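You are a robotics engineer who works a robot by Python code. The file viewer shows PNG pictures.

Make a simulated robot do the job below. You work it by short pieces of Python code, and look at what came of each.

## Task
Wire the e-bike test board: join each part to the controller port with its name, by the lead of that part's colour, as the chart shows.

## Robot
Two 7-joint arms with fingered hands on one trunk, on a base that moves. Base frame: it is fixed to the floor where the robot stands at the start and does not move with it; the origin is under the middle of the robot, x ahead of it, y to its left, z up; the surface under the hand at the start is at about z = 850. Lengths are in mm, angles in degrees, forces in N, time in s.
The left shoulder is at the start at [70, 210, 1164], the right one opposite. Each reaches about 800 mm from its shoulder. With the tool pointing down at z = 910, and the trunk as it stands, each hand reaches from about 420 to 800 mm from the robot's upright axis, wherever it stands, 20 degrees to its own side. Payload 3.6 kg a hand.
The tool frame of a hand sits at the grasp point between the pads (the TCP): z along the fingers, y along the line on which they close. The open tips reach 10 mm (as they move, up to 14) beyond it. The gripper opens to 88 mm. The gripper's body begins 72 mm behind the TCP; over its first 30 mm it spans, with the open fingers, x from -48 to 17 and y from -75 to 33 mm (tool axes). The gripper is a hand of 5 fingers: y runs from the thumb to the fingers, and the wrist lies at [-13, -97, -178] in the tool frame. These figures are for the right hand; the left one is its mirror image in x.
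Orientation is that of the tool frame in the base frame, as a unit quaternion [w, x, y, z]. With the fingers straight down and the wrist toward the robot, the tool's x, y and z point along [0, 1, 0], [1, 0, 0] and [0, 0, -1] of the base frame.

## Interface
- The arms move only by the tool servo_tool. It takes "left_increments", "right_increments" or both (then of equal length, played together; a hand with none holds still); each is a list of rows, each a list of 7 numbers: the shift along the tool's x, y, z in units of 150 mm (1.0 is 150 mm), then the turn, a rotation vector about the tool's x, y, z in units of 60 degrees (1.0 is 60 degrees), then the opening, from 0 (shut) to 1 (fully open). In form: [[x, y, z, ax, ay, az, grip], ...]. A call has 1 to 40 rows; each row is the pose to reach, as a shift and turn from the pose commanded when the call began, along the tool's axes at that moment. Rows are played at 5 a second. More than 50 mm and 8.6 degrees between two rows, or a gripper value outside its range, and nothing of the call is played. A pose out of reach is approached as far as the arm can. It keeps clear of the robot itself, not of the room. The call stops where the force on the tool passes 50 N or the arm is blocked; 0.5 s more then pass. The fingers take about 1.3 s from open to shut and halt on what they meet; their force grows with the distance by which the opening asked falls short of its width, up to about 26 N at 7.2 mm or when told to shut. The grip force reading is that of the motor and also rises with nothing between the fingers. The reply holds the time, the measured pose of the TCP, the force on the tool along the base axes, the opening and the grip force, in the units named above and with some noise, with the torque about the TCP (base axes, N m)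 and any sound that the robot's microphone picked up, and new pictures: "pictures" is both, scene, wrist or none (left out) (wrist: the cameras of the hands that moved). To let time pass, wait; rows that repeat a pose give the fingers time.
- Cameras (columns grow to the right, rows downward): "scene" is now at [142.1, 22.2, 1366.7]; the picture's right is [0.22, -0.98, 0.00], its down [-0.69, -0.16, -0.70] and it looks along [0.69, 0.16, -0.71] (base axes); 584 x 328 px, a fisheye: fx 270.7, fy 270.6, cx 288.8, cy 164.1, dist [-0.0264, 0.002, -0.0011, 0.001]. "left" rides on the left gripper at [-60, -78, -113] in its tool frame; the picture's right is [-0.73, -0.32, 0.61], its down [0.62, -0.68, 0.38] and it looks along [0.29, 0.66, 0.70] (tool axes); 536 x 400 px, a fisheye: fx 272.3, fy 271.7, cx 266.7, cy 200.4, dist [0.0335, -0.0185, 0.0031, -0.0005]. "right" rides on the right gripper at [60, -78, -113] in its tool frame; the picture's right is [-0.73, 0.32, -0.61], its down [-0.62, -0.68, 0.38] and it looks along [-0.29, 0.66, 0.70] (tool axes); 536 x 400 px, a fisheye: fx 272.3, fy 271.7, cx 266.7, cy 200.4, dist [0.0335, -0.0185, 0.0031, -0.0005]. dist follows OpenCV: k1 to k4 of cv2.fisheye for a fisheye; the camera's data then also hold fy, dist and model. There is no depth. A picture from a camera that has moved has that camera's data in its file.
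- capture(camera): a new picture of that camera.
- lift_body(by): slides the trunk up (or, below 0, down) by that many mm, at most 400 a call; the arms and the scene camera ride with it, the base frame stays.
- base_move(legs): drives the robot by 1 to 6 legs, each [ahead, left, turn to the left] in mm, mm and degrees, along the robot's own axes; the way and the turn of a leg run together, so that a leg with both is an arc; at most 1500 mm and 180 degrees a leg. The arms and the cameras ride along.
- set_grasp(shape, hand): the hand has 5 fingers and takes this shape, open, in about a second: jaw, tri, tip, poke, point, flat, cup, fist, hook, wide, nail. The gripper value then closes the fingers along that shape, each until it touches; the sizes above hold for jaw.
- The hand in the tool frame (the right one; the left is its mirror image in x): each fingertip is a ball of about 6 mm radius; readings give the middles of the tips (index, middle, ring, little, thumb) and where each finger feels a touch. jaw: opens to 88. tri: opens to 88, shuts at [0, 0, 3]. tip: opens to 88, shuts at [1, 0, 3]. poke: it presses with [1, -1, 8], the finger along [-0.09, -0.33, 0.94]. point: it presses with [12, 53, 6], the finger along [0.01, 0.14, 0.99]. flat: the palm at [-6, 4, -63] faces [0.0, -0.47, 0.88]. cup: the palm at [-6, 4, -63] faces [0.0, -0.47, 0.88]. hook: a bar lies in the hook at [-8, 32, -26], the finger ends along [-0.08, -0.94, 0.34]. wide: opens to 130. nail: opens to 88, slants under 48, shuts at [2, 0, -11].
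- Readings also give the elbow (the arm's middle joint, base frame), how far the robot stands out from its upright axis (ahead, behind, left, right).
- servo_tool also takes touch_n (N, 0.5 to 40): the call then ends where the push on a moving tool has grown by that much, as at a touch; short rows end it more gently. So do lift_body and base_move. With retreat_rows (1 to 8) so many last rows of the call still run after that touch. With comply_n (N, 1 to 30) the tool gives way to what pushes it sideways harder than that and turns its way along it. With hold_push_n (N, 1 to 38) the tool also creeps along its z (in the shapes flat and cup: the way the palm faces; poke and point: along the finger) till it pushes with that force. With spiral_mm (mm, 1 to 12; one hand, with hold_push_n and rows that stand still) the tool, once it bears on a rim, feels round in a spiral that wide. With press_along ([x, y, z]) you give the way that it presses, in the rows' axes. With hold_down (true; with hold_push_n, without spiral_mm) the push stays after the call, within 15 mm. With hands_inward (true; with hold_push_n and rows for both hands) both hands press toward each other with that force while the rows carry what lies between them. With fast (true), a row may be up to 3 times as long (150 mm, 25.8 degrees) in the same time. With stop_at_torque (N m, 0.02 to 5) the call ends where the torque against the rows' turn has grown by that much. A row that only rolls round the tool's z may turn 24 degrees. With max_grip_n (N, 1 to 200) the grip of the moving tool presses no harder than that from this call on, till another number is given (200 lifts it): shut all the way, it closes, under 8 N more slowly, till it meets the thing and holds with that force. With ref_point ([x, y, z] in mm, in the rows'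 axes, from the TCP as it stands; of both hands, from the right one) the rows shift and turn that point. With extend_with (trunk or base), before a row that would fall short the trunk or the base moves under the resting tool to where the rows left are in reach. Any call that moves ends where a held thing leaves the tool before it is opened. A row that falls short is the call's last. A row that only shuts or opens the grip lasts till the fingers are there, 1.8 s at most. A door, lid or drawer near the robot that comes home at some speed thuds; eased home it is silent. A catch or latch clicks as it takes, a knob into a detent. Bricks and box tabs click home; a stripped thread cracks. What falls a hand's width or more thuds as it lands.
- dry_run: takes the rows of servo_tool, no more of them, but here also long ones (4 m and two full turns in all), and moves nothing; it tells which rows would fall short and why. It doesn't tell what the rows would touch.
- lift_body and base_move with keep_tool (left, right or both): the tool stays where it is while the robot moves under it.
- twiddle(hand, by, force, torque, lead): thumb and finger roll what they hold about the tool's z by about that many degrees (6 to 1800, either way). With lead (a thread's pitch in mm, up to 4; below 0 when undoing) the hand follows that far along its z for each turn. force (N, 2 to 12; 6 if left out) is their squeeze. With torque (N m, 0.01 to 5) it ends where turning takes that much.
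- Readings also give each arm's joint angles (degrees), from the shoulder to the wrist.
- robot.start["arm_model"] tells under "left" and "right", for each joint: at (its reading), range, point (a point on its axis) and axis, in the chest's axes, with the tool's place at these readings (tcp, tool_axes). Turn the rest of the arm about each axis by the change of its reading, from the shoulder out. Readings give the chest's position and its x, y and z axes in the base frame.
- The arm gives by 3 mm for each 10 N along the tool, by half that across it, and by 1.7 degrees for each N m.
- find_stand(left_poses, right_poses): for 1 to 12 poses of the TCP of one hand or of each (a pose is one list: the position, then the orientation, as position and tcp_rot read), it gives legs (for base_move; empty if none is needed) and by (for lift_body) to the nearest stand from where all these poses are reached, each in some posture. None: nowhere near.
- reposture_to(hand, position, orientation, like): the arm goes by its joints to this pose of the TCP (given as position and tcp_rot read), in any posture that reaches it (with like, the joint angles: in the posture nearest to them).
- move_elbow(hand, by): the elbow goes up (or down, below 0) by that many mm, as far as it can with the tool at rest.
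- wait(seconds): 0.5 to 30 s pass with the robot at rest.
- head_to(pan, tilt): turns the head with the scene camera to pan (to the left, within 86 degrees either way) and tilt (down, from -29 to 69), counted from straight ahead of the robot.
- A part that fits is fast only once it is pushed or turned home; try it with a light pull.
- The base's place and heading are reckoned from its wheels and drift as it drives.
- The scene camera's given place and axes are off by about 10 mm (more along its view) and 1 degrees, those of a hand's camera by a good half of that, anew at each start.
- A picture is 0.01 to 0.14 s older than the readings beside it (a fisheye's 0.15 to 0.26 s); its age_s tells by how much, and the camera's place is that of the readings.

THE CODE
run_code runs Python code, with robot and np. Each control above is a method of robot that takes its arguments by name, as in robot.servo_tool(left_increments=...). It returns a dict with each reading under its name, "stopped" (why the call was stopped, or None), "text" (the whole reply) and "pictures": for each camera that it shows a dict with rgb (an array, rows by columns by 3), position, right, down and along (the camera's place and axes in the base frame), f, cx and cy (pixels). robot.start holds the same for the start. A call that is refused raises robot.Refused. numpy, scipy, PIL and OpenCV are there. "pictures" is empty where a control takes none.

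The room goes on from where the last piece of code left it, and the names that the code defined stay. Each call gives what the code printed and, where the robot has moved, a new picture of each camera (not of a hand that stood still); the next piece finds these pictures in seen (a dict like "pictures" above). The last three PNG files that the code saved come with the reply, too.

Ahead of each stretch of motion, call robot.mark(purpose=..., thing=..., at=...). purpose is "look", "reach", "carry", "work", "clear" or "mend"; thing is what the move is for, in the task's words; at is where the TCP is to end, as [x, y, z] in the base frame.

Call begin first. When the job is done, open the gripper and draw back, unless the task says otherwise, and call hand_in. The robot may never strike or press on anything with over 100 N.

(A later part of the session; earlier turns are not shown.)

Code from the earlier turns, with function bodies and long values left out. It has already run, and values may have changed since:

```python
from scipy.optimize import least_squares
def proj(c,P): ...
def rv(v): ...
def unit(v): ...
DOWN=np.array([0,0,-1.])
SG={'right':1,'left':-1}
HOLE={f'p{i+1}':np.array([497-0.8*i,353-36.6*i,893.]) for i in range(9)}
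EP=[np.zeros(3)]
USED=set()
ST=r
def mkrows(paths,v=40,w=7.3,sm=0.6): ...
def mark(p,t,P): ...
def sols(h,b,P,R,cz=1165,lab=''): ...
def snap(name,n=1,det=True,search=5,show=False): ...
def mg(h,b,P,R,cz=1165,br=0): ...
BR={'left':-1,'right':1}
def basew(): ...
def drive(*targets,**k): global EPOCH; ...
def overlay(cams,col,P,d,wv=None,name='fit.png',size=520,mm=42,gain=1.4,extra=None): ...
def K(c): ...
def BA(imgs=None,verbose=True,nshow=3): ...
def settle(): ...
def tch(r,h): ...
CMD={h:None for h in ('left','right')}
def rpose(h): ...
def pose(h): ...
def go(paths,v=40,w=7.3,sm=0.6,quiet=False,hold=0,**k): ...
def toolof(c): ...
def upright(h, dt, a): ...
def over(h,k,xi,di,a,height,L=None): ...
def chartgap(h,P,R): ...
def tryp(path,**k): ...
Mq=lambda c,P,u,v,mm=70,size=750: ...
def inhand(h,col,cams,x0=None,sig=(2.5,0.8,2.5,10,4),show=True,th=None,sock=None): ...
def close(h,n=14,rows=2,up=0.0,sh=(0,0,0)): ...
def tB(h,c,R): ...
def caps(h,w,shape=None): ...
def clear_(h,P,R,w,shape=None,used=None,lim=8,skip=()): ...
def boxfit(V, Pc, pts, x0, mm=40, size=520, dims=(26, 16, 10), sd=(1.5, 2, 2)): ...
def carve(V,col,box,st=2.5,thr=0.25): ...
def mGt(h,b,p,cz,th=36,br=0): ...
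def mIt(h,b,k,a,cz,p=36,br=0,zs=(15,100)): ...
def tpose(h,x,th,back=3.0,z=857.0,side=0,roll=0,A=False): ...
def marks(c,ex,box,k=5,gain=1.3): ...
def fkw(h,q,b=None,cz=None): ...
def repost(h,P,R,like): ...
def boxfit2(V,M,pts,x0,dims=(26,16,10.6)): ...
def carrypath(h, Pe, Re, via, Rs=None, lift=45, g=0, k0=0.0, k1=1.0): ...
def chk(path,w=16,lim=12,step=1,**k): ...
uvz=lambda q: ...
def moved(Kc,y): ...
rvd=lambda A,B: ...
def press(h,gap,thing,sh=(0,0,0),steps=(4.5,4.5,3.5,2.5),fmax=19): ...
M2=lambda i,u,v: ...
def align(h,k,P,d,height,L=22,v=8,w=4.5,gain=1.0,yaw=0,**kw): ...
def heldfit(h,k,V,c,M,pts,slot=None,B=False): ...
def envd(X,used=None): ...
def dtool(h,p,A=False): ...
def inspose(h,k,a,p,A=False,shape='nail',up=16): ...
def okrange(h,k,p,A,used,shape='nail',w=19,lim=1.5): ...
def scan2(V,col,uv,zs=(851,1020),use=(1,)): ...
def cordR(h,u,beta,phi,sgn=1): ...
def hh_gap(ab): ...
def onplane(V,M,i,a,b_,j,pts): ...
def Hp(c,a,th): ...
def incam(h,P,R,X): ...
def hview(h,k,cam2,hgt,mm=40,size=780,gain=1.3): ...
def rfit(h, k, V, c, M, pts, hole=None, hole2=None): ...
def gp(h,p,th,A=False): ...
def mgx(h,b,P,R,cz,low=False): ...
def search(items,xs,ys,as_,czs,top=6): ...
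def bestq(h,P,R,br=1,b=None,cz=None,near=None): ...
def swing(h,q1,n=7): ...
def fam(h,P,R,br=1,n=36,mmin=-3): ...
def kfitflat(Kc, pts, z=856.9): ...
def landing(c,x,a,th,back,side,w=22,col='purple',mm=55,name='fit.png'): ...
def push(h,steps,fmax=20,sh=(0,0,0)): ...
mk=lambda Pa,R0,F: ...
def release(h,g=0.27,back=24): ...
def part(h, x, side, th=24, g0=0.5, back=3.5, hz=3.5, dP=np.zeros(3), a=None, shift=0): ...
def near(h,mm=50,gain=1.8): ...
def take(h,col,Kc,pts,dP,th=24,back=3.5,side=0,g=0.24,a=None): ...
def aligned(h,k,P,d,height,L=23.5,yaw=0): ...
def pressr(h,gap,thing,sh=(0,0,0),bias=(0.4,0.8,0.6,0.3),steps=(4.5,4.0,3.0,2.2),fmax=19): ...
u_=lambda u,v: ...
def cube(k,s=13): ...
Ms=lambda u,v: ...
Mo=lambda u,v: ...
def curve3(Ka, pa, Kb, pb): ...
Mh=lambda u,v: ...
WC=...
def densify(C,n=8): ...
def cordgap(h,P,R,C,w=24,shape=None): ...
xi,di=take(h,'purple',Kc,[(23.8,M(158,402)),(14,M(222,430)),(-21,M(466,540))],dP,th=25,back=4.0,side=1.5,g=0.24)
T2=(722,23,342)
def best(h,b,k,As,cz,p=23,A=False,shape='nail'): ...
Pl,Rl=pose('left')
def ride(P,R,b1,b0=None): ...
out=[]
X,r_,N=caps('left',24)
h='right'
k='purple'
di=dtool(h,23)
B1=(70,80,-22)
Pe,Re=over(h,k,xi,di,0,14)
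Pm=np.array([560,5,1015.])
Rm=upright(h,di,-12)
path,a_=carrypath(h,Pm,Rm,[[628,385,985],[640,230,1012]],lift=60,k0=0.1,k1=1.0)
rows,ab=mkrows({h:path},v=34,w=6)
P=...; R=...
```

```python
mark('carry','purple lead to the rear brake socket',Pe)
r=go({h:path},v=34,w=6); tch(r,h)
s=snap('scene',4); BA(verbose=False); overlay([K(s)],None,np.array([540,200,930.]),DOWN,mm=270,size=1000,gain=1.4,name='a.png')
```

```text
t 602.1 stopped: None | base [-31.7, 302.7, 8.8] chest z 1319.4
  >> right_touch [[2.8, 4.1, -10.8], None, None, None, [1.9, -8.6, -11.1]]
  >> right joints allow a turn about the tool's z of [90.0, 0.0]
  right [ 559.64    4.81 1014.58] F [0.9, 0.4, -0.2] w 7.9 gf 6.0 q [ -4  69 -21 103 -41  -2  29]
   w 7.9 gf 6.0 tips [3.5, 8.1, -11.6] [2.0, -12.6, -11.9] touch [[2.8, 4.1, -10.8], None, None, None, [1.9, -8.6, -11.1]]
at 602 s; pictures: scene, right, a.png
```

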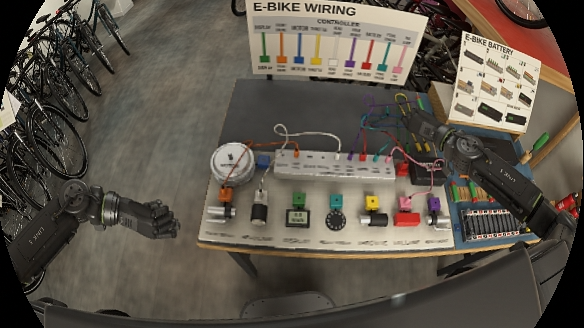

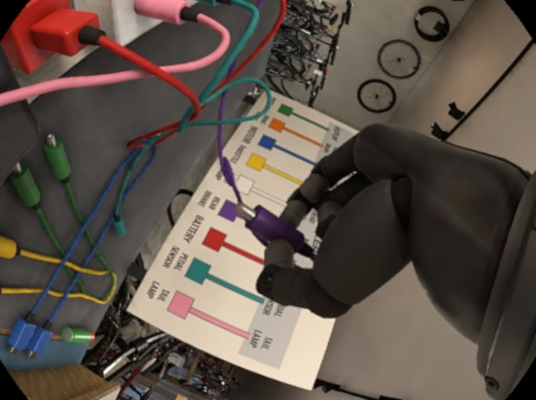

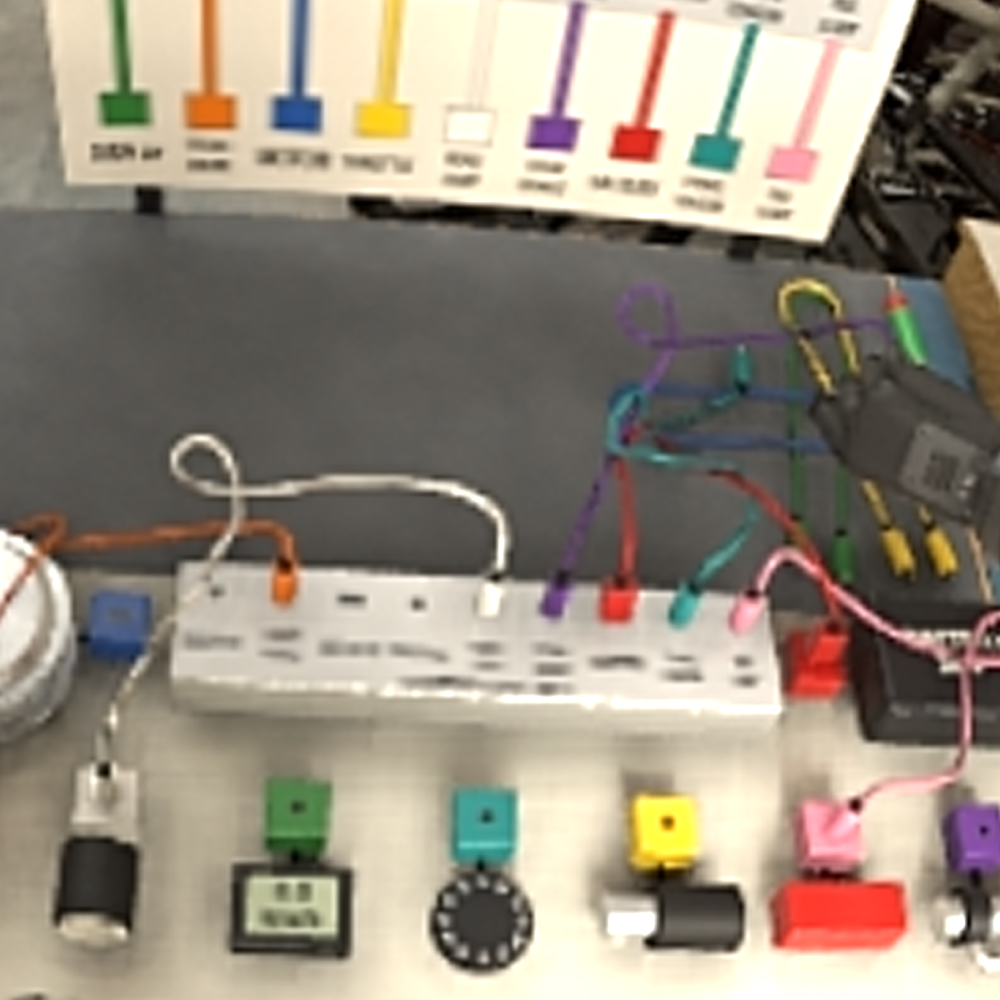

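```python
c=snap(h,4); o=snap('left',6); s=snap('scene',10); BA(verbose=False); Kc,Ko,Ks=K(c),K(o),K(s)
Pq=np.array([590,130,940.])
overlay([Kc],None,Pq,DOWN,mm=140,size=1000,gain=1.7,name='a.png'); overlay([Ks,Ko],None,Pq,DOWN,mm=130,size=750,gain=1.6,name='b.png')
xi2,di2,B_,e=inhand(h,'purple',[c],x0=[5,-2.3,-9.5,35,0],sig=(2,0.02,2,15,5),show=False); print(xi2,di2)
overlay([Kc],'purple',*B_,mm=30,gain=1.6,size=500,name='c.png')
```

```text
[ 6.04 -2.28 -9.05 17.91  4.26] [0.95 0.07 0.31]
at 602 s; pictures: a.png, b.png, c.png
```

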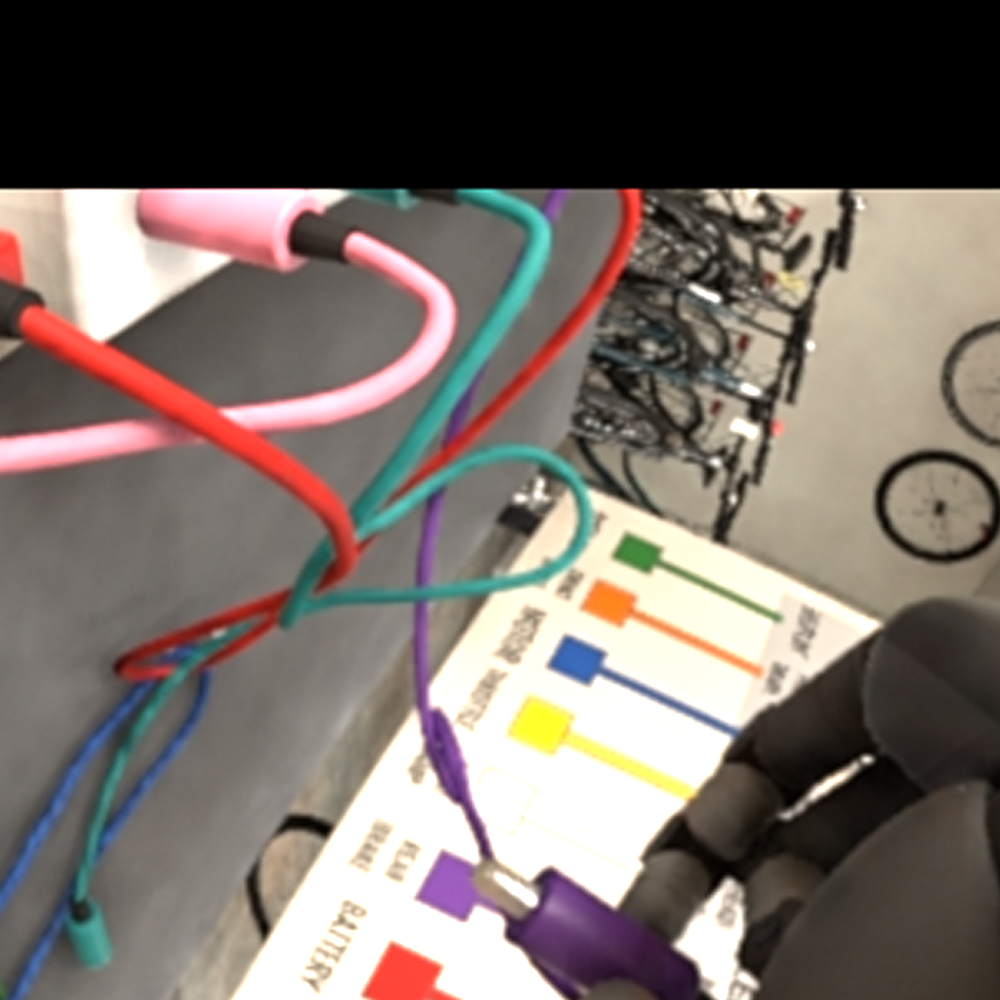

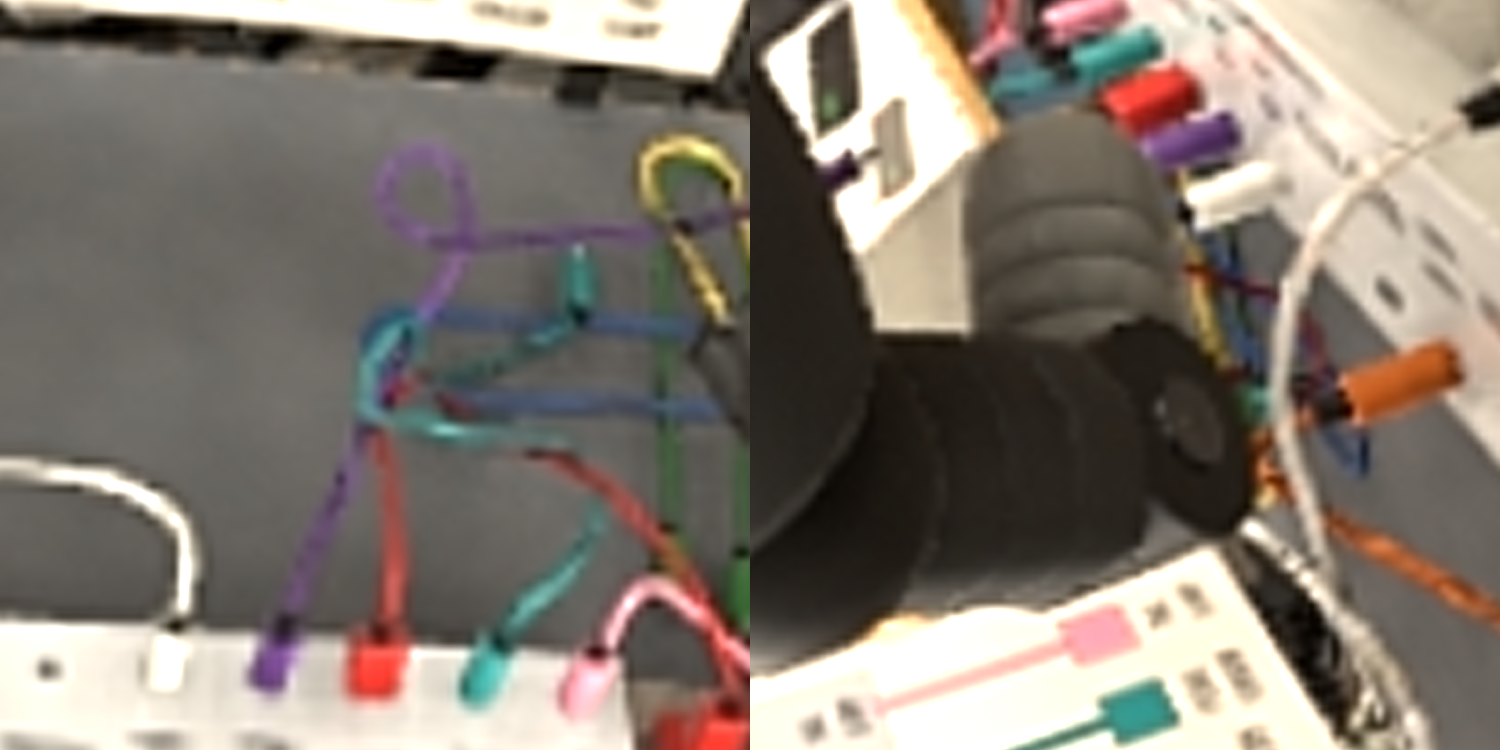

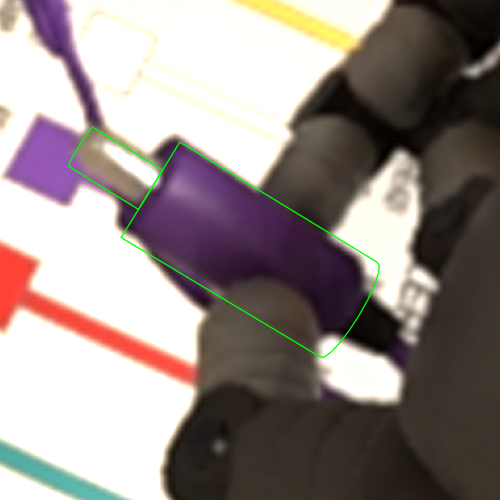

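```python
Pt,Rt=toolof(c); Pc=Pt+Rt@np.array([4,-2.3,-10.])
def kin(h,c,pts,x0=(5,-2.3,-9.5,20,0),sy=0.4):
    # plug in the hand from key points (distance along the axis, pixel) of the hand camera
    Kc=K(c); Pt,Rt=toolof(c); F2=np.array([ST[h+'_fingertips'][0],ST[h+'_fingertips'][4]]); pc=F2.mean(0); sx=np.sign(x0[0]) if False else None
    def dd(x): return np.array([SG[h]*np.cos(np.radians(x[3]))*np.cos(np.radians(x[4])),np.sin(np.radians(x[4])),np.sin(np.radians(x[3]))*np.cos(np.radians(x[4]))])
    def res(x):
        d=dd(x); r_=[(proj(Kc,Pt+Rt@(x[:3]+s_*d))[0]-u)/0.35 for s_,u in pts]; q=x[:3]-pc; q=q-(q@d)*d
        return np.r_[np.ravel(r_),(q[1]-0.3)/sy,q[0]/1.5,q[2]/1.5,x[4]/6]
    o=least_squares(res,np.array(x0,float)); print(np.round(o.x,1),'res %.1f'%np.abs(o.fun).max(),'along %.1f'%((o.x[:3]-pc)@dd(o.x))); return o.x,dd(o.x)
Mc=lambda u,v:Mq(Kc,B_[0],u,v,30,500)
xi2,di2=kin(h,c,[(23.6,Mc(84,146)),(13.9,Mc(150,185)),(-13.9,Mc(340,296)),(-21,Mc(398,345))])
overlay([Kc],'purple',Pt+Rt@xi2[:3],Rt@di2,mm=30,gain=1.9,size=700,name='c.png')
Mh=lambda u,v:Mq(Kc,Pq,u,v,140,1000); Ms=lambda u,v:Mq(Ks,Pq,u,v,130,750)
print('purple'); curve3(Ks,[Ms(*p) for p in [(320,540),(360,430),(420,310),(465,240),(425,150),(380,195),(540,238),(640,232)]],Kc,[Mh(*p) for p in [(555,200),(470,390),(435,500),(420,620),(430,720),(455,790),(490,860),(560,990)]])
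print('teal bight'); curve3(Ks,[Ms(*p) for p in [(500,435),(420,425),(372,400),(375,350),(410,322)]],Kc,[Mh(*p) for p in [(360,530),(440,480),(520,452),(585,500),(560,565),(440,592),(320,600)]])
print('red'); curve3(Ks,[Ms(*p) for p in [(388,600),(392,540),(382,450),(600,490),(660,550)]],Kc,[Mh(*p) for p in [(630,200),(600,295),(500,400),(400,500),(350,560),(320,490),(200,410),(30,315)]])
```

```text
[ 6.6 -1.5 -8.3 28.1 12.2] res 6.2 along 5.0
purple
[527. 155. 928.] 0.5
[579. 133. 923.] 0.3
[630. 105. 931.] 0.7
[652.  88. 947.] 0.5
[692.  98. 953.] 0.4
[684. 113. 935.] 0.4
[638.  67. 965.] 0.4
[621.  39. 989.] 0.3
teal bight
[548.  98. 962.] 0.2
[584. 110. 922.] 0.0
[607. 121. 907.] 0.3
[638. 114. 899.] 0.2
[595. 122. 963.] 0.1
red
[560. 108. 849.] 10.3
[511. 138. 952.] 0.5
[597. 115. 891.] 0.3
[545.  56. 940.] 0.4
[505.  49. 961.] 0.5
at 602 s; pictures: c.png
```

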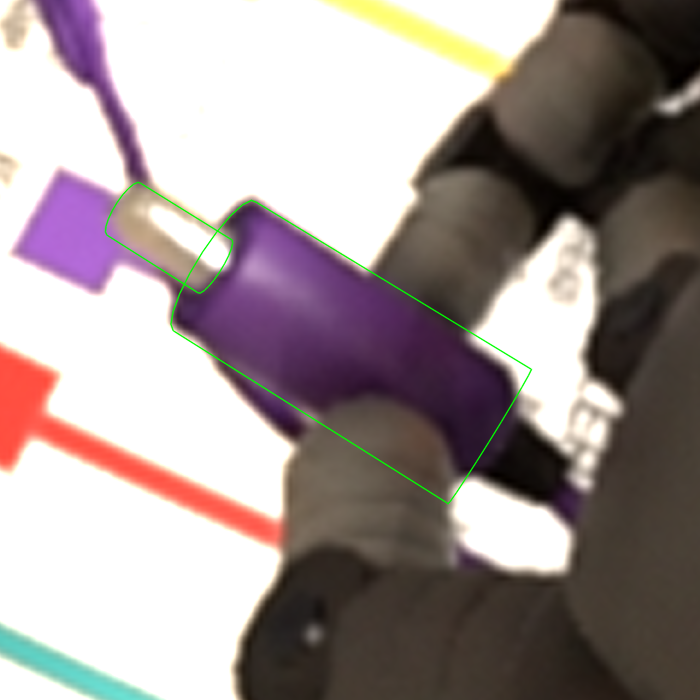

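```python
Pz=Pt+Rt@xi2[:3]; Mc=lambda u,v:Mq(Kc,Pz,u,v,30,700)
pts=[(23.0,Mc(122,208)),(13.9,Mc(216,266)),(-13.9,Mc(485,427)),(-21,Mc(560,490))]
T=[]
for p0 in (-10,10):
    xi3,di3=kin(h,c,pts,x0=(5,-2.3,-10,p0,0))
overlay([Kc],'purple',Pt+Rt@xi3[:3],Rt@di3,mm=30,gain=1.9,size=700,name='c.png'); print(Rt@di3)
overlay([Ko],'purple',Pt+Rt@xi3[:3],Rt@di3,mm=50,gain=1.3,size=600,name='b.png')
```

```text
[ 6.6 -1.7 -8.5 22.2  8.7] res 4.9 along 4.8
[ 6.6 -1.7 -8.5 22.3  8.7] res 4.9 along 4.8
[ 0.02  0.15 -0.99]
at 602 s; pictures: c.png, b.png
```

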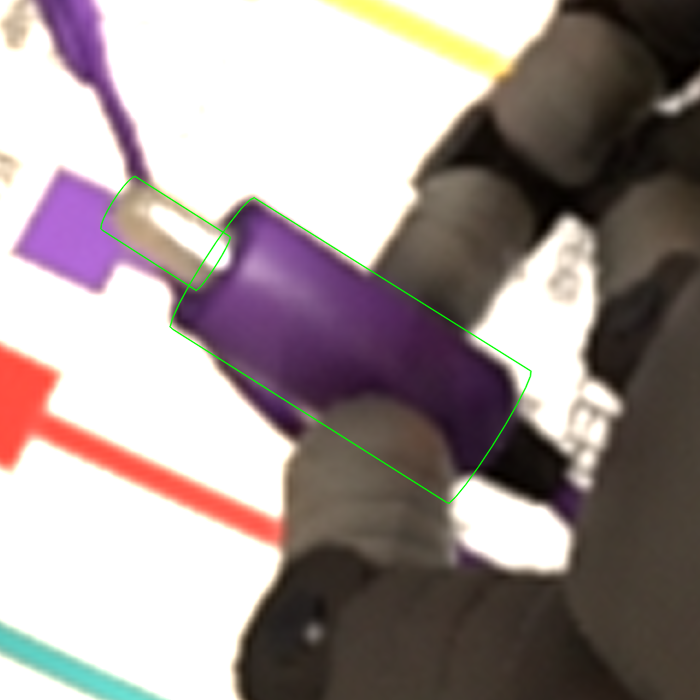

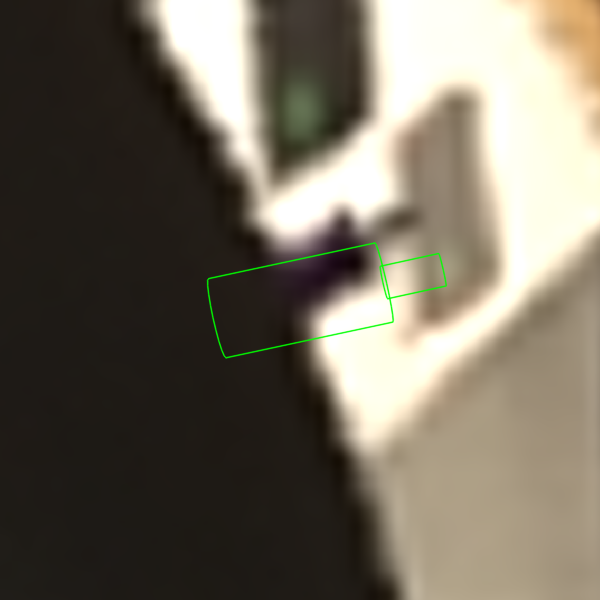

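```python
r=close(h,n=18,rows=2); print(r['text'][:600])
for a in (-60,-45,-30,-15,0):
    Pe,Re=over(h,k,xi,di,a,14); Pf,_=over(h,k,xi,di,a,-12)
    print(a,'m',round(mgx(h,B1,Pe,Re,1319,True)),round(mgx(h,B1,Pf,Re,1319,True)),clear_(h,Pf,Re,6,lim=16))
c=snap(h,3); Kc=K(c); Pt,Rt=toolof(c); overlay([Kc],'purple',Pt+Rt@xi3[:3],Rt@dtool(h,5),mm=30,gain=1.9,size=600,name='c.png')
```

```text
w 7.8 gf 8.2 tips [3.5, 8.1, -11.6] [2.0, -12.6, -11.9] touch [[2.6, 4.0, -10.6], None, None, None, [2.3, -7.7, -12.0]]
   F [0.4, 0.3, -0.6] None
time: 602.7
left_position: [271.3, 556.4, 1020.1]
left_tcp_rot: [0.142, 0.85, -0.295, 0.413]
left_force: [1.0, 0.0, -0.2]
left_mean force: [-0.25, 0.32, -0.1]
left_moment: [0.01, -0.02, 0.03]
left_gripper_width: 24.0
left_grasp_force: 0.1
left_shape: nail
left_fingertips: [[-1.6, 17.9, -11.7], [8.1, -3.2, -39.9], [20.8, -5.7, -45.5], [31.2, -7.5, -52.4], [-0.8, -18.0, -11.2]]
left_joint angles: [-14.5, 75.1, -12.9, 121.5, -53.9, 53.3, 28.3]
left_elbow: [-34.3, 812.3, 1229.6]
right_position: [557.3, 0.5, 1013.6]
right_tcp_rot: [0.549, 0.091, 0.829, -0.058]
right_force: [0.4, 0.3, -0.6]
right_me
-60 m -97 -97 [(5.6, 'part_purple', 'th2'), (10.4, 'Spurple', 'th1'), (15.9, 'plug_pink', 'palm')]
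-45 m -97 -97 [(6.1, 'part_purple', 'th2'), (10.4, 'Spurple', 'th1')]
-30 m 23 29 [(7.5, 'part_purple', 'th2'), (10.4, 'Spurple', 'th1')]
-15 m 23 28 [(9.4, 'part_purple', 'th2'), (10.4, 'Spurple', 'th1')]
0 m 25 30 [(9.0, 'part_purple', 'idx3'), (10.4, 'Spurple', 'th1'), (15.5, 'board', 'cam')]
at 603 s; pictures: scene, c.png
```

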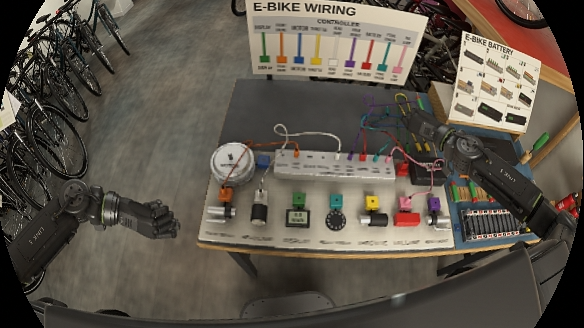

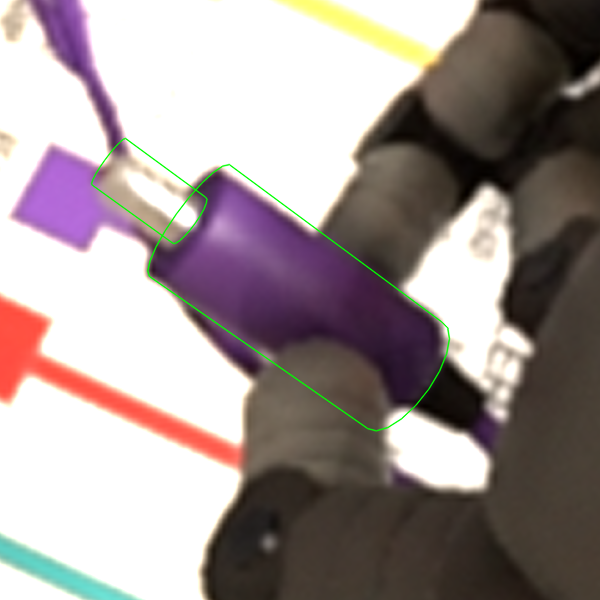

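```python
mark('carry','purple lead to the rear brake socket',pose(h)[0])
r=drive(B1,keep_tool='right'); tch(r,h); CMD['right']=rpose('right'); CMD['left']=rpose('left')
```

```text
t 608.5 stopped: None | base [72.3, 79.6, -21.8] chest z 1319.7
  >> right_touch [[1.8, 3.7, -10.2], None, None, None, [2.0, -8.3, -11.6]]
  left [ 459.75  148.21 1020.3 ] F [0.0, 0.6, 0.1] w 24.0 gf 0.1 q [-15  75 -13 122 -54  53  28]
  right [ 559.87   10.87 1013.7 ] F [-0.6, 0.5, -0.4] w 7.8 gf 7.7 q [ 48  22 -87 106 -14 -38  -6]
   w 7.8 gf 7.7 tips [3.5, 8.1, -11.6] [2.0, -12.6, -11.9] touch [[1.8, 3.7, -10.2], None, None, None, [2.0, -8.3, -11.6]]
at 608 s; pictures: scene, right, left
```

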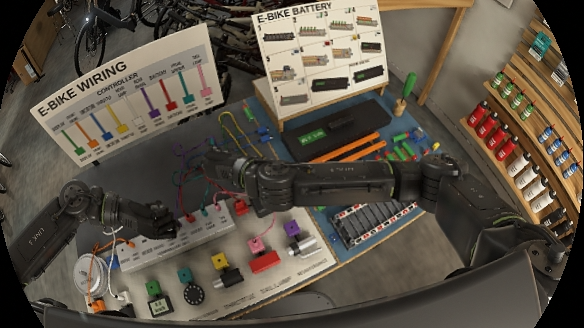

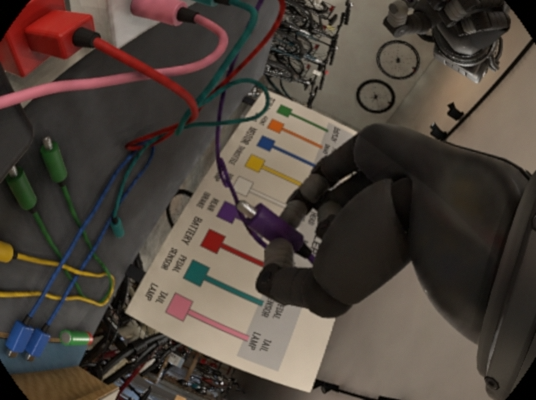

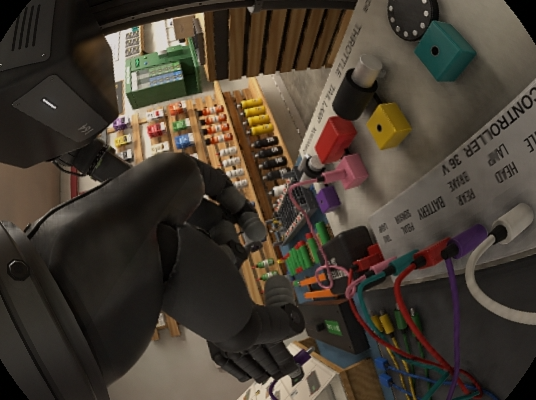

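```python
s=snap('scene',4,search=9); o=snap('left',3,search=9); print(list(s['obs']),list(o['obs'])); BA(verbose=False)
s=snap('scene',6); o=snap('left',3); c=snap(h,2); BA(verbose=False); print(list(s['obs']),list(o['obs']),basew(),EP[-1])
overlay([K(s),K(o)],None,np.array([430,60,890.]),DOWN,mm=190,size=760,gain=1.4,extra=list(HOLE.values()))
Pe,Re=over(h,k,xi3,dtool(h,12),-28,22)
P0,R0=pose(h)
path,a_=carrypath(h,Pe,Re,[[470,-20,1060],[400,-68,1010],Pe+[3,0,25]],lift=25,k1=0.8); path[0]=(P0+[-18,-2,28],R0,0)
rows,ab=mkrows({h:path},v=26,w=6)
for P,R in ab[h]: print(np.round(P),round(mg(h,basew(),P,R,ST['chest position'][2],BR[h])),clear_(h,P,R,6,lim=25)[:2],round(np.linalg.norm(P-HOLE['p6']-[0,0,38])))
tryp({h:path},v=26,w=6); print(hh_gap({'right':ab['right'],'left':[pose('left')]*len(ab['right'])}))
```

```text
['p1', 'p3', 'green', 'teal', 'yellow', 'purple'] ['teal', 'yellow', 'purple']
['p1', 'p3', 'green', 'teal', 'yellow', 'purple'] ['teal', 'yellow', 'purple'] [ 75.24  79.12 -21.47] [2.24 1.72 0.33]
[ 561.    9. 1015.] 37 [] 193
[ 553.    8. 1027.] 34 [] 197
[ 536.    3. 1042.] 28 [] 204
[ 513.   -6. 1050.] 22 [] 212
[ 489.  -14. 1055.] 17 [] 221
[ 466.  -24. 1055.] 14 [] 230
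[ 447.  -36. 1044.] 10 [] 238
[ 428.  -49. 1030.] -97 [] 248
[ 410.  -61. 1016.] -97 [] 259
[395. -70. 998.] -97 [] 267
[385. -75. 974.] -97 [] 271
[378. -78. 951.] -97 [] 274
[376. -78. 937.] -97 [] 275
[376. -78. 935.] -97 [] 275
14 rows every row is in reach
[97, 91, 86, 87, 93, 103, 116, 131, 145, 158, 170, 182, 187, 187]
at 608 s; pictures: scene, fit.png
```

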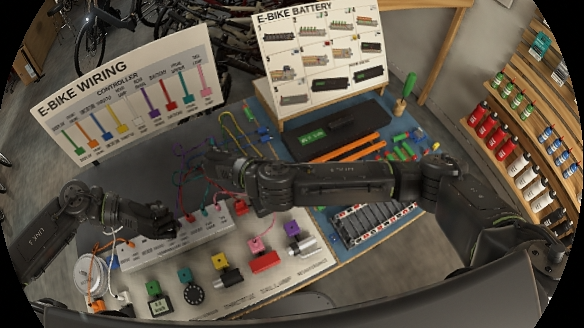

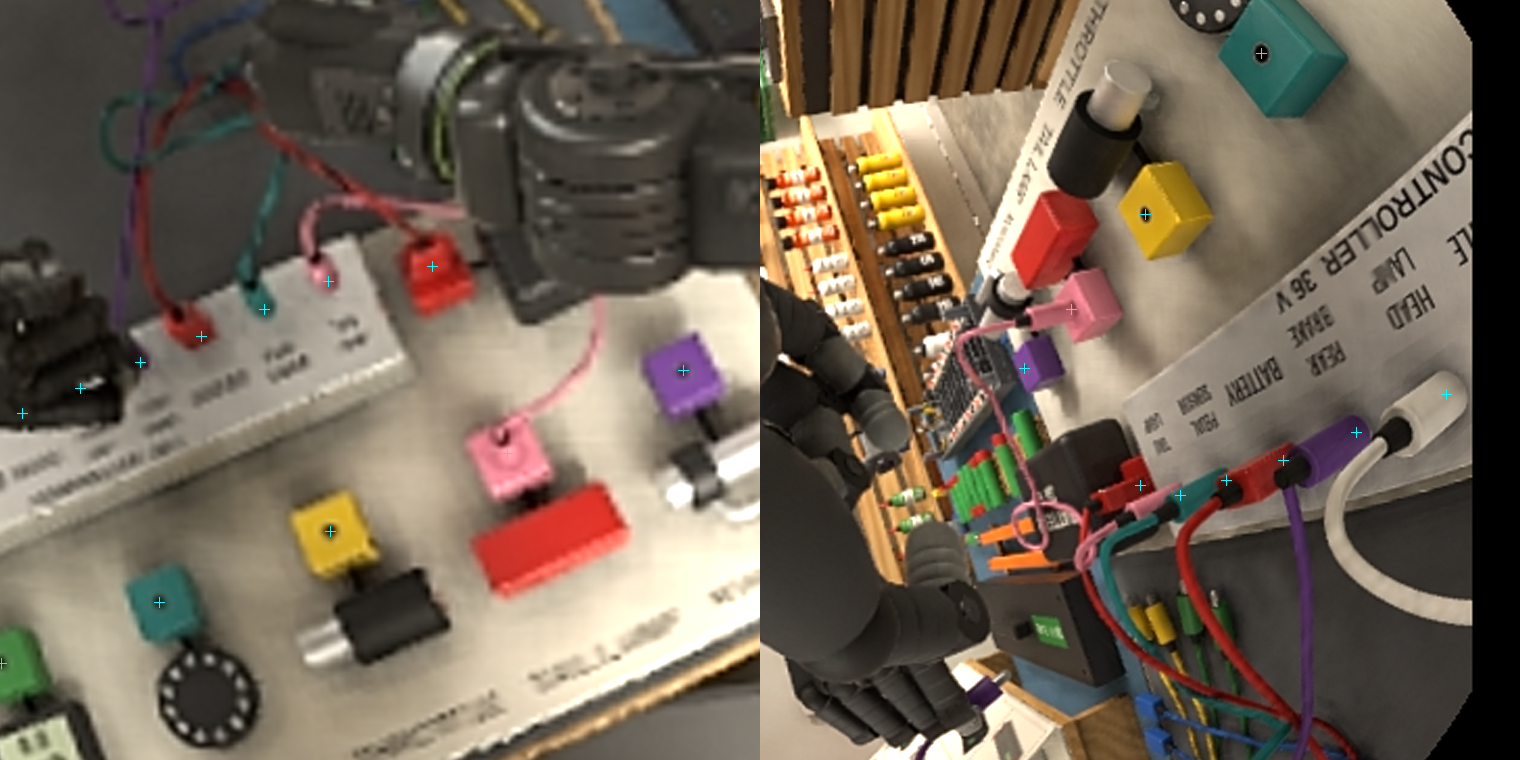

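```python
Pe,Re=over(h,k,xi3,dtool(h,14),-22,20)
path,a_=carrypath(h,Pe,Re,[[470,-20,1055],[400,-68,1005],Pe+[3,0,25]],lift=25,k1=0.8); path[0]=(P0+[-18,-2,26],R0,0)
if tryp({h:path},v=24,w=6):
    mark('carry','purple lead to the rear brake socket',Pe)
    r=go({h:path},v=24,w=6); tch(r,h); settle()
    V,c,M=hview(h,k,'left',30,mm=42)
```

```text
15 rows every row is in reach
t 612.6 stopped: None | base [72.3, 79.7, -21.8] chest z 1319.6
  >> right_touch [[3.2, 3.8, -9.6], None, None, None, [2.7, -8.1, -10.2]]
  >> right joints allow a turn about the tool's z of [150.0, -60.0]
  right [375.65 -77.26 932.24] F [-0.3, 0.0, 0.2] w 6.8 gf 8.4 q [ 19  44 -92 118 -71 -48  20]
   w 6.8 gf 8.4 tips [3.7, 7.4, -9.9] [1.2, -13.0, -11.6] touch [[3.2, 3.8, -9.6], None, None, None, [2.7, -8.1, -10.2]]
[375.29 -79.39 931.26] [375.34 -77.43 931.72] [] 3
at 613 s; pictures: scene, right, fit.png
```

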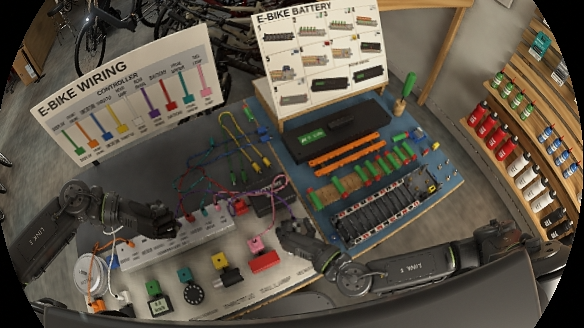

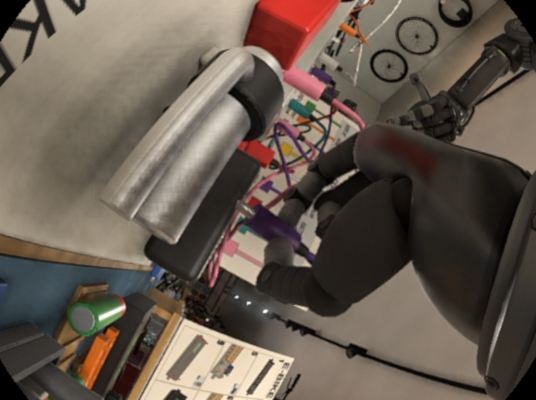

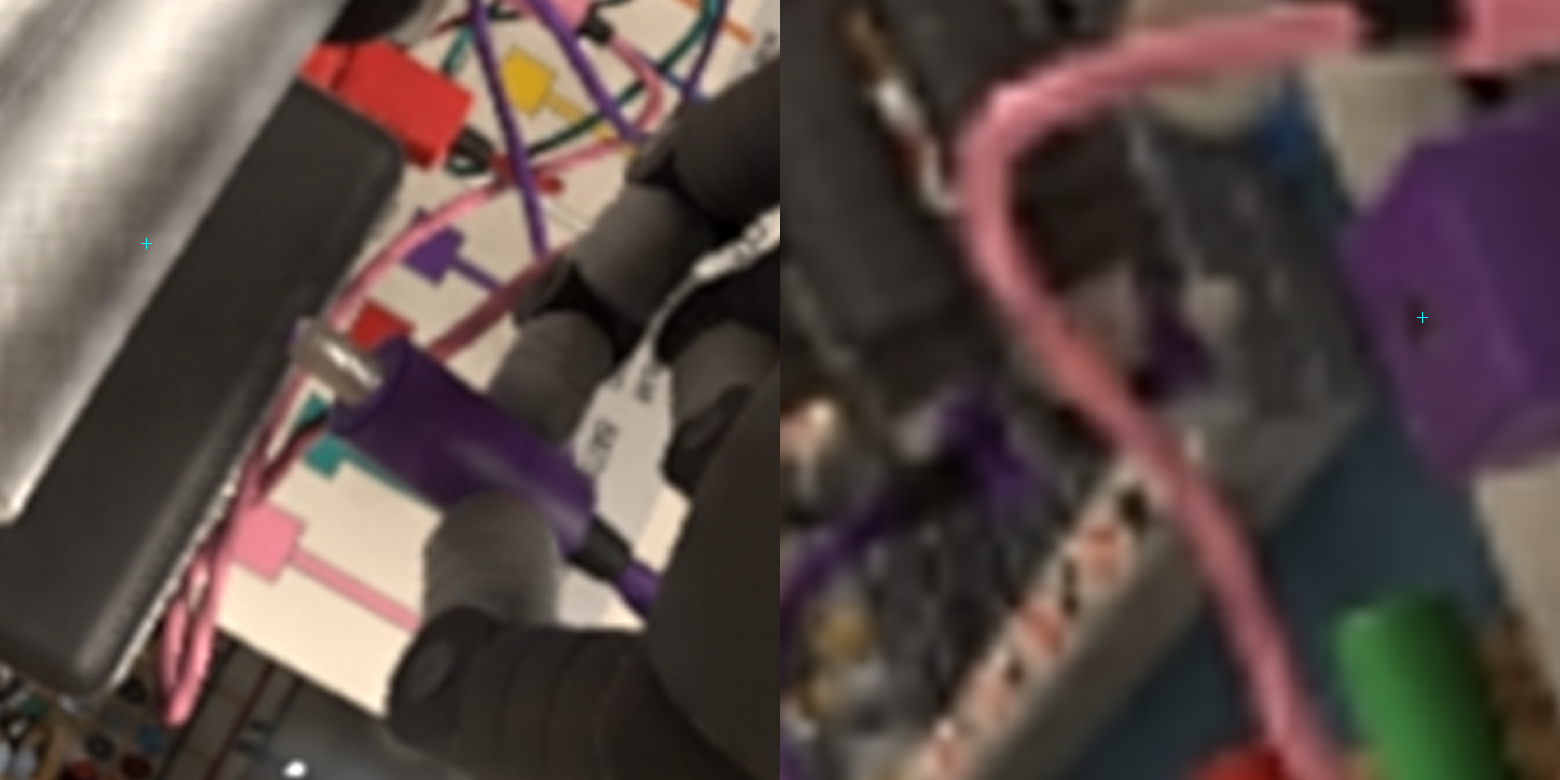

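```python
P,d=rfit(h,k,V,c,M,[(0,'e',303,337),(0,'f',368,388),(0,'r',578,516),(1,'f',1178,345),(1,'r',968,456)],hole2=(1417,318))
overlay(V,'purple',P,d,mm=36,size=700,gain=2.0,extra=[HOLE[k]])
P0,R0=pose(h); print(np.degrees(np.arcsin(-R0[2,2])))
def pitched(h,P0,R0,deg,Pc):
    ax=unit(np.cross(R0[:,2]*[1,1,0],DOWN)); Q_=rv(ax*np.radians(deg)); return Pc+Q_@(P0-Pc),Q_@R0
Pp=P0+R0@np.array([2.5,-2.8,-10.7])
for dg in (0,4,8,12):
    for dz in (-20,-25,-32):
        P1,R1=pitched(h,P0+[0,0,dz],R0,dg,Pp+[0,0,dz]); print(dg,dz,round(np.degrees(np.arcsin(-R1[2,2]))),clear_(h,P1,R1,6,lim=14))
```

```text
centre [-2.16 -0.8  40.43] dir [-0.2  -0.02 -0.98] tip [-6.94 -1.25 17.43] res 1.4 cam [ 0.69  1.13 -0.88] pitch 3 side -5 along 5.1
13.97202577707011
0 -20 14 []
0 -25 14 [(10.8, 'part_purple', 'palm')]
0 -32 14 [(4.5, 'part_purple', 'palm'), (8.7, 'Spurple', 'th1'), (13.7, 'part_pink', 'palm')]
4 -20 18 []
4 -25 18 [(12.2, 'part_purple', 'th2')]
4 -32 18 [(5.4, 'part_purple', 'th2'), (8.8, 'Spurple', 'th1')]
8 -20 22 []
8 -25 22 [(12.7, 'part_purple', 'th2')]
8 -32 22 [(6.2, 'part_purple', 'th2'), (8.8, 'Spurple', 'th1')]
12 -20 26 []
12 -25 26 [(13.2, 'part_purple', 'th2')]
12 -32 26 [(6.7, 'part_purple', 'th2'), (8.8, 'Spurple', 'th1')]
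at 613 s; pictures: fit.png
```

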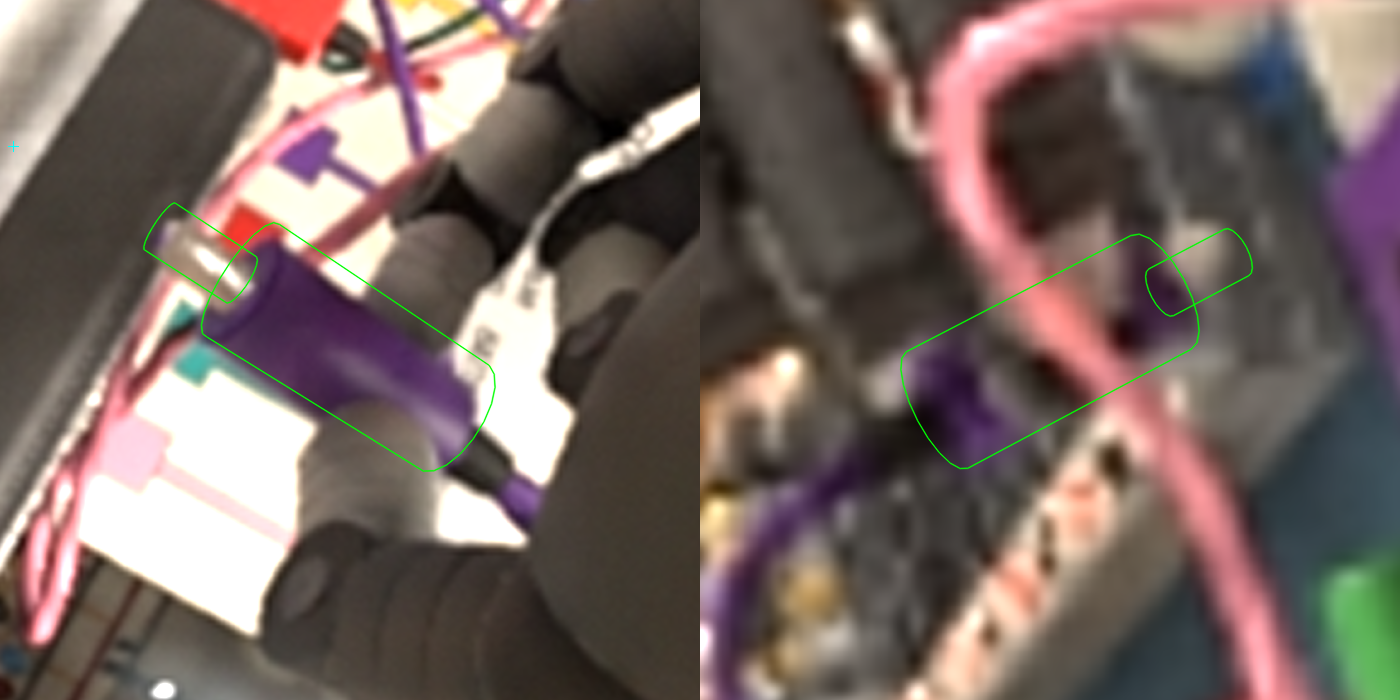

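```python
print(V[0]['position'])
tip=P+23.5*d; P0,R0=pose(h); P1,R1=pitched(h,P0,R0,8,tip); P1=P1+HOLE[k]+[0,0,12]-tip
print(np.degrees(np.arcsin(-R1[2,2])),P1,clear_(h,P1,R1,6,lim=20))
r=go({h:[(P1,R1,0)]},v=8,w=4.5,quiet=True); settle(); tch(r,h)
V,c,M=hview(h,k,'left',22,mm=36,gain=1.8)
```

```text
[ 235.64 -111.67  900.4 ]
21.97202577707011 [385.95 -77.66 923.88] []
   w 6.9 gf 8.1 tips [3.7, 7.4, -9.9] [2.2, -11.8, -10.5] touch [[4.7, 4.5, -10.2], None, None, None, [2.9, -8.1, -10.8]]
[386.61 -79.46 924.3 ] [385.98 -78.68 924.16] [] 3
at 615 s; pictures: scene, right, fit.png
```

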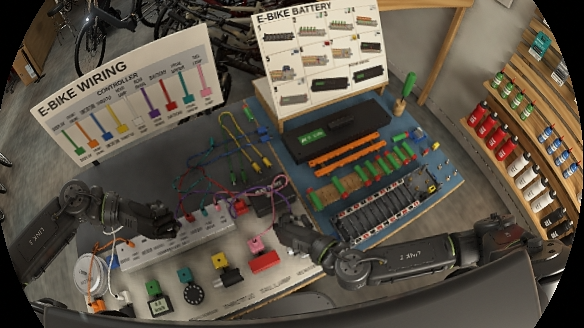

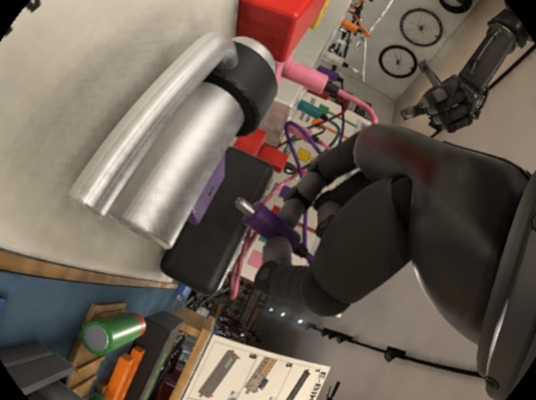

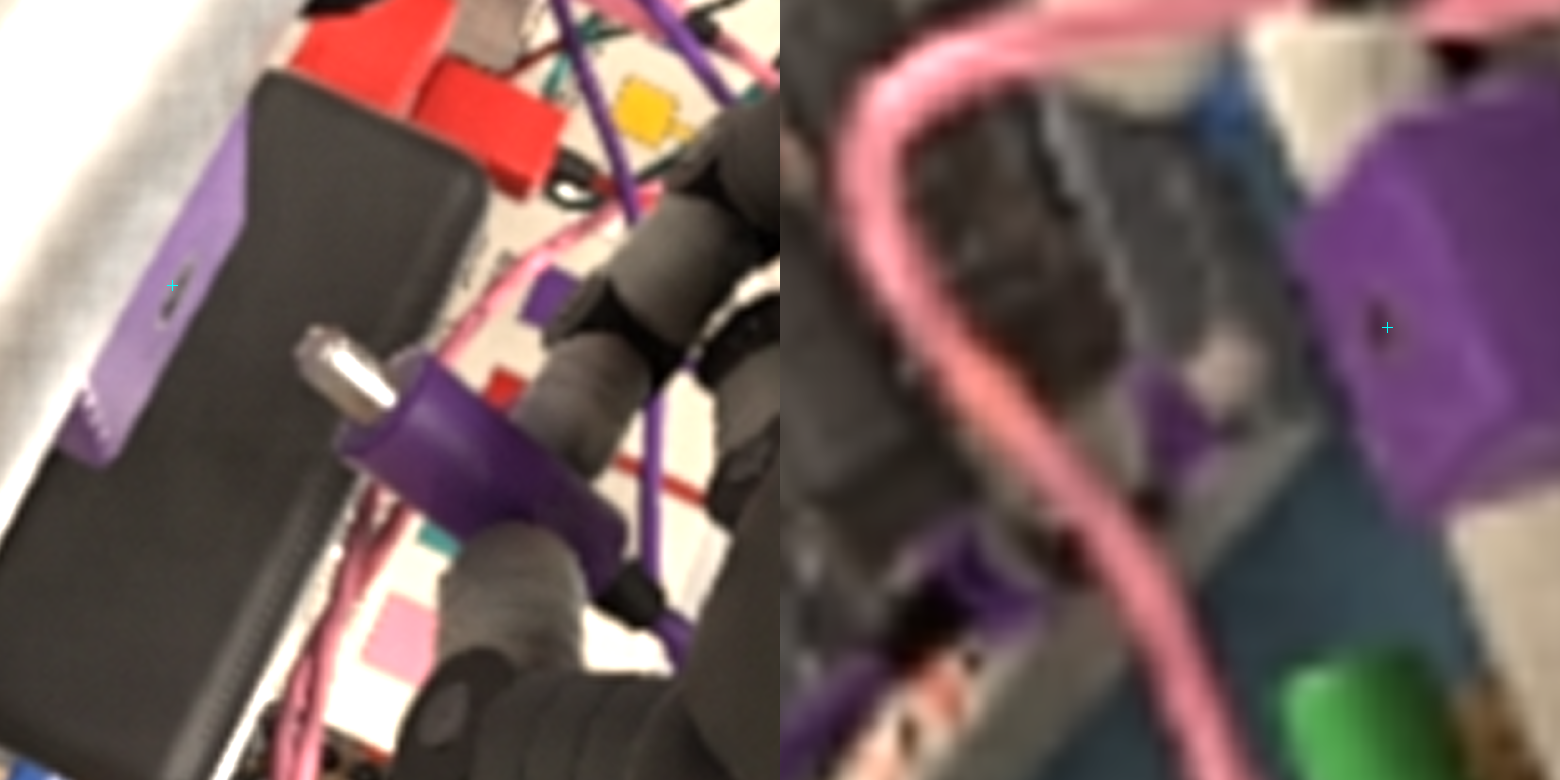

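```python
P,d=rfit(h,k,V,c,M,[(0,'e',306,339),(0,'f',388,403),(0,'r',606,568),(1,'p',1225,372),(1,'f',1183,415),(1,'r',975,585)],hole=(178,288),hole2=(1381,325))
overlay(V,'purple',P,d,mm=36,size=700,gain=2.0,extra=[HOLE[k]])
P0,R0=pose(h); tip=P+23.5*d
for dg in (-8,-10,-12,-14):
    for hz in (3,-5):
        P1,R1=pitched(h,P0,R0,dg,tip); P1=P1+HOLE[k]+[0,0,hz]-tip; print(dg,hz,round(np.degrees(np.arcsin(-R1[2,2]))),clear_(h,P1,R1,6,lim=16),'cam',np.round(P1+R1@[60,-78,-113]))
X,r_,N=caps(h,6); print(r_[N=='cam'],X[N=='cam'])
```

```text
centre [ 7.64 -1.66 34.39] dir [-0.36  0.1  -0.93] tip [-0.75  0.79 12.58] res 2.1 cam [-0.24  0.08 -0.74] pitch 0 side -2 along 4.9
-8 3 14 [] cam [ 239. -104.  886.]
-8 -5 14 [(13.0, 'part_purple', 'palm'), (14.9, 'board', 'cam')] cam [ 239. -104.  878.]
-10 3 12 [] cam [ 239. -104.  882.]
-10 -5 12 [(11.5, 'part_purple', 'palm'), (12.7, 'board', 'cam')] cam [ 239. -104.  874.]
-12 3 10 [(14.9, 'board', 'cam')] cam [ 239. -104.  879.]
-12 -5 10 [(10.0, 'part_purple', 'palm'), (10.9, 'board', 'cam')] cam [ 239. -104.  871.]
-14 3 8 [(12.5, 'board', 'cam'), (15.9, 'part_purple', 'palm')] cam [ 240. -104.  875.]
-14 -5 8 [(8.4, 'part_purple', 'palm'), (9.3, 'board', 'cam')] cam [ 240. -104.  867.]
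[15. 15. 15. 15.] [[  60.    -78.   -113.  ]
 [  61.    -80.   -115.33]
 [  62.    -82.   -117.67]
 [  63.    -84.   -120.  ]]
at 615 s; pictures: fit.png
```

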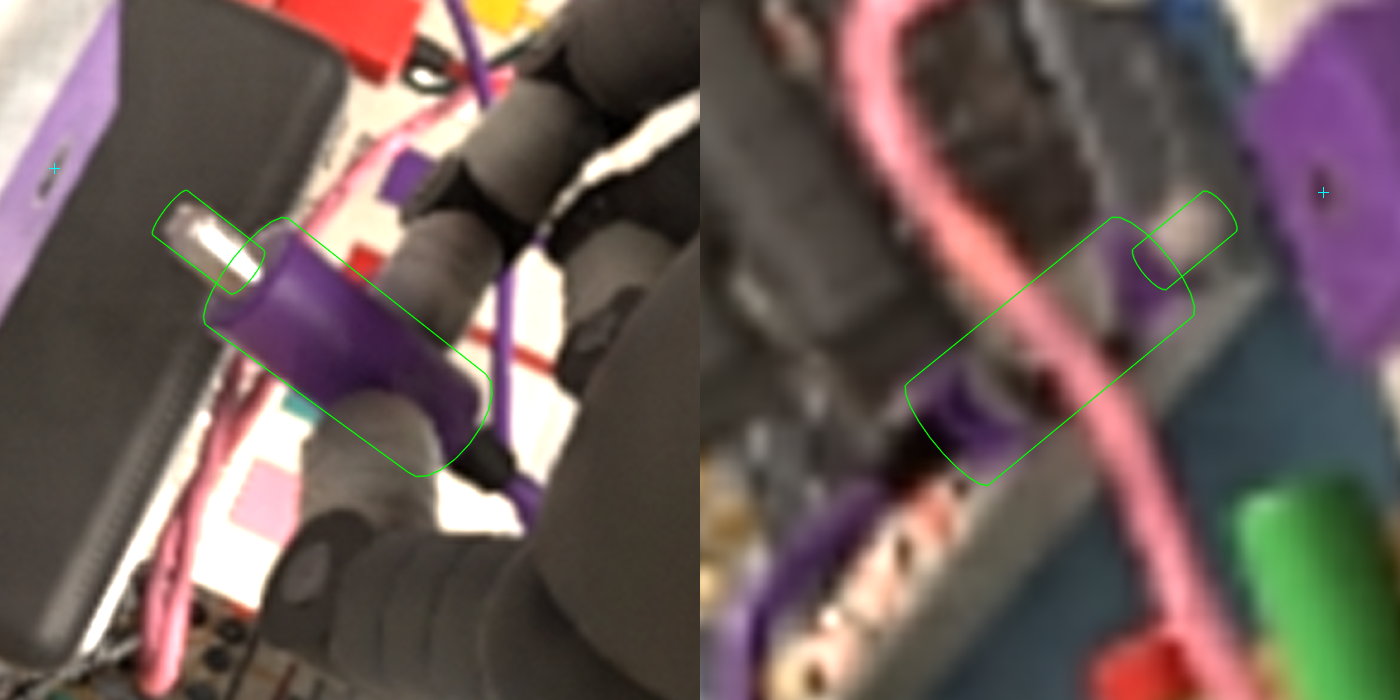

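```python
P1,R1=pitched(h,P0,R0,-3,tip); P1=P1+HOLE[k]+[0.6,-0.2,2.0]-tip
r=go({h:[(P1,R1,0)]},v=5,w=4,quiet=True,touch_n=3); settle(); print(r['stopped'],ST[h+'_force'])
V,c,M=hview(h,k,'left',14,mm=30,gain=1.9)
```

```text
None [-0.2, -0.1, -1.7]
[387.18 -80.59 915.22] [386.3  -79.22 914.98] [] 3
at 617 s; pictures: scene, right, fit.png
```

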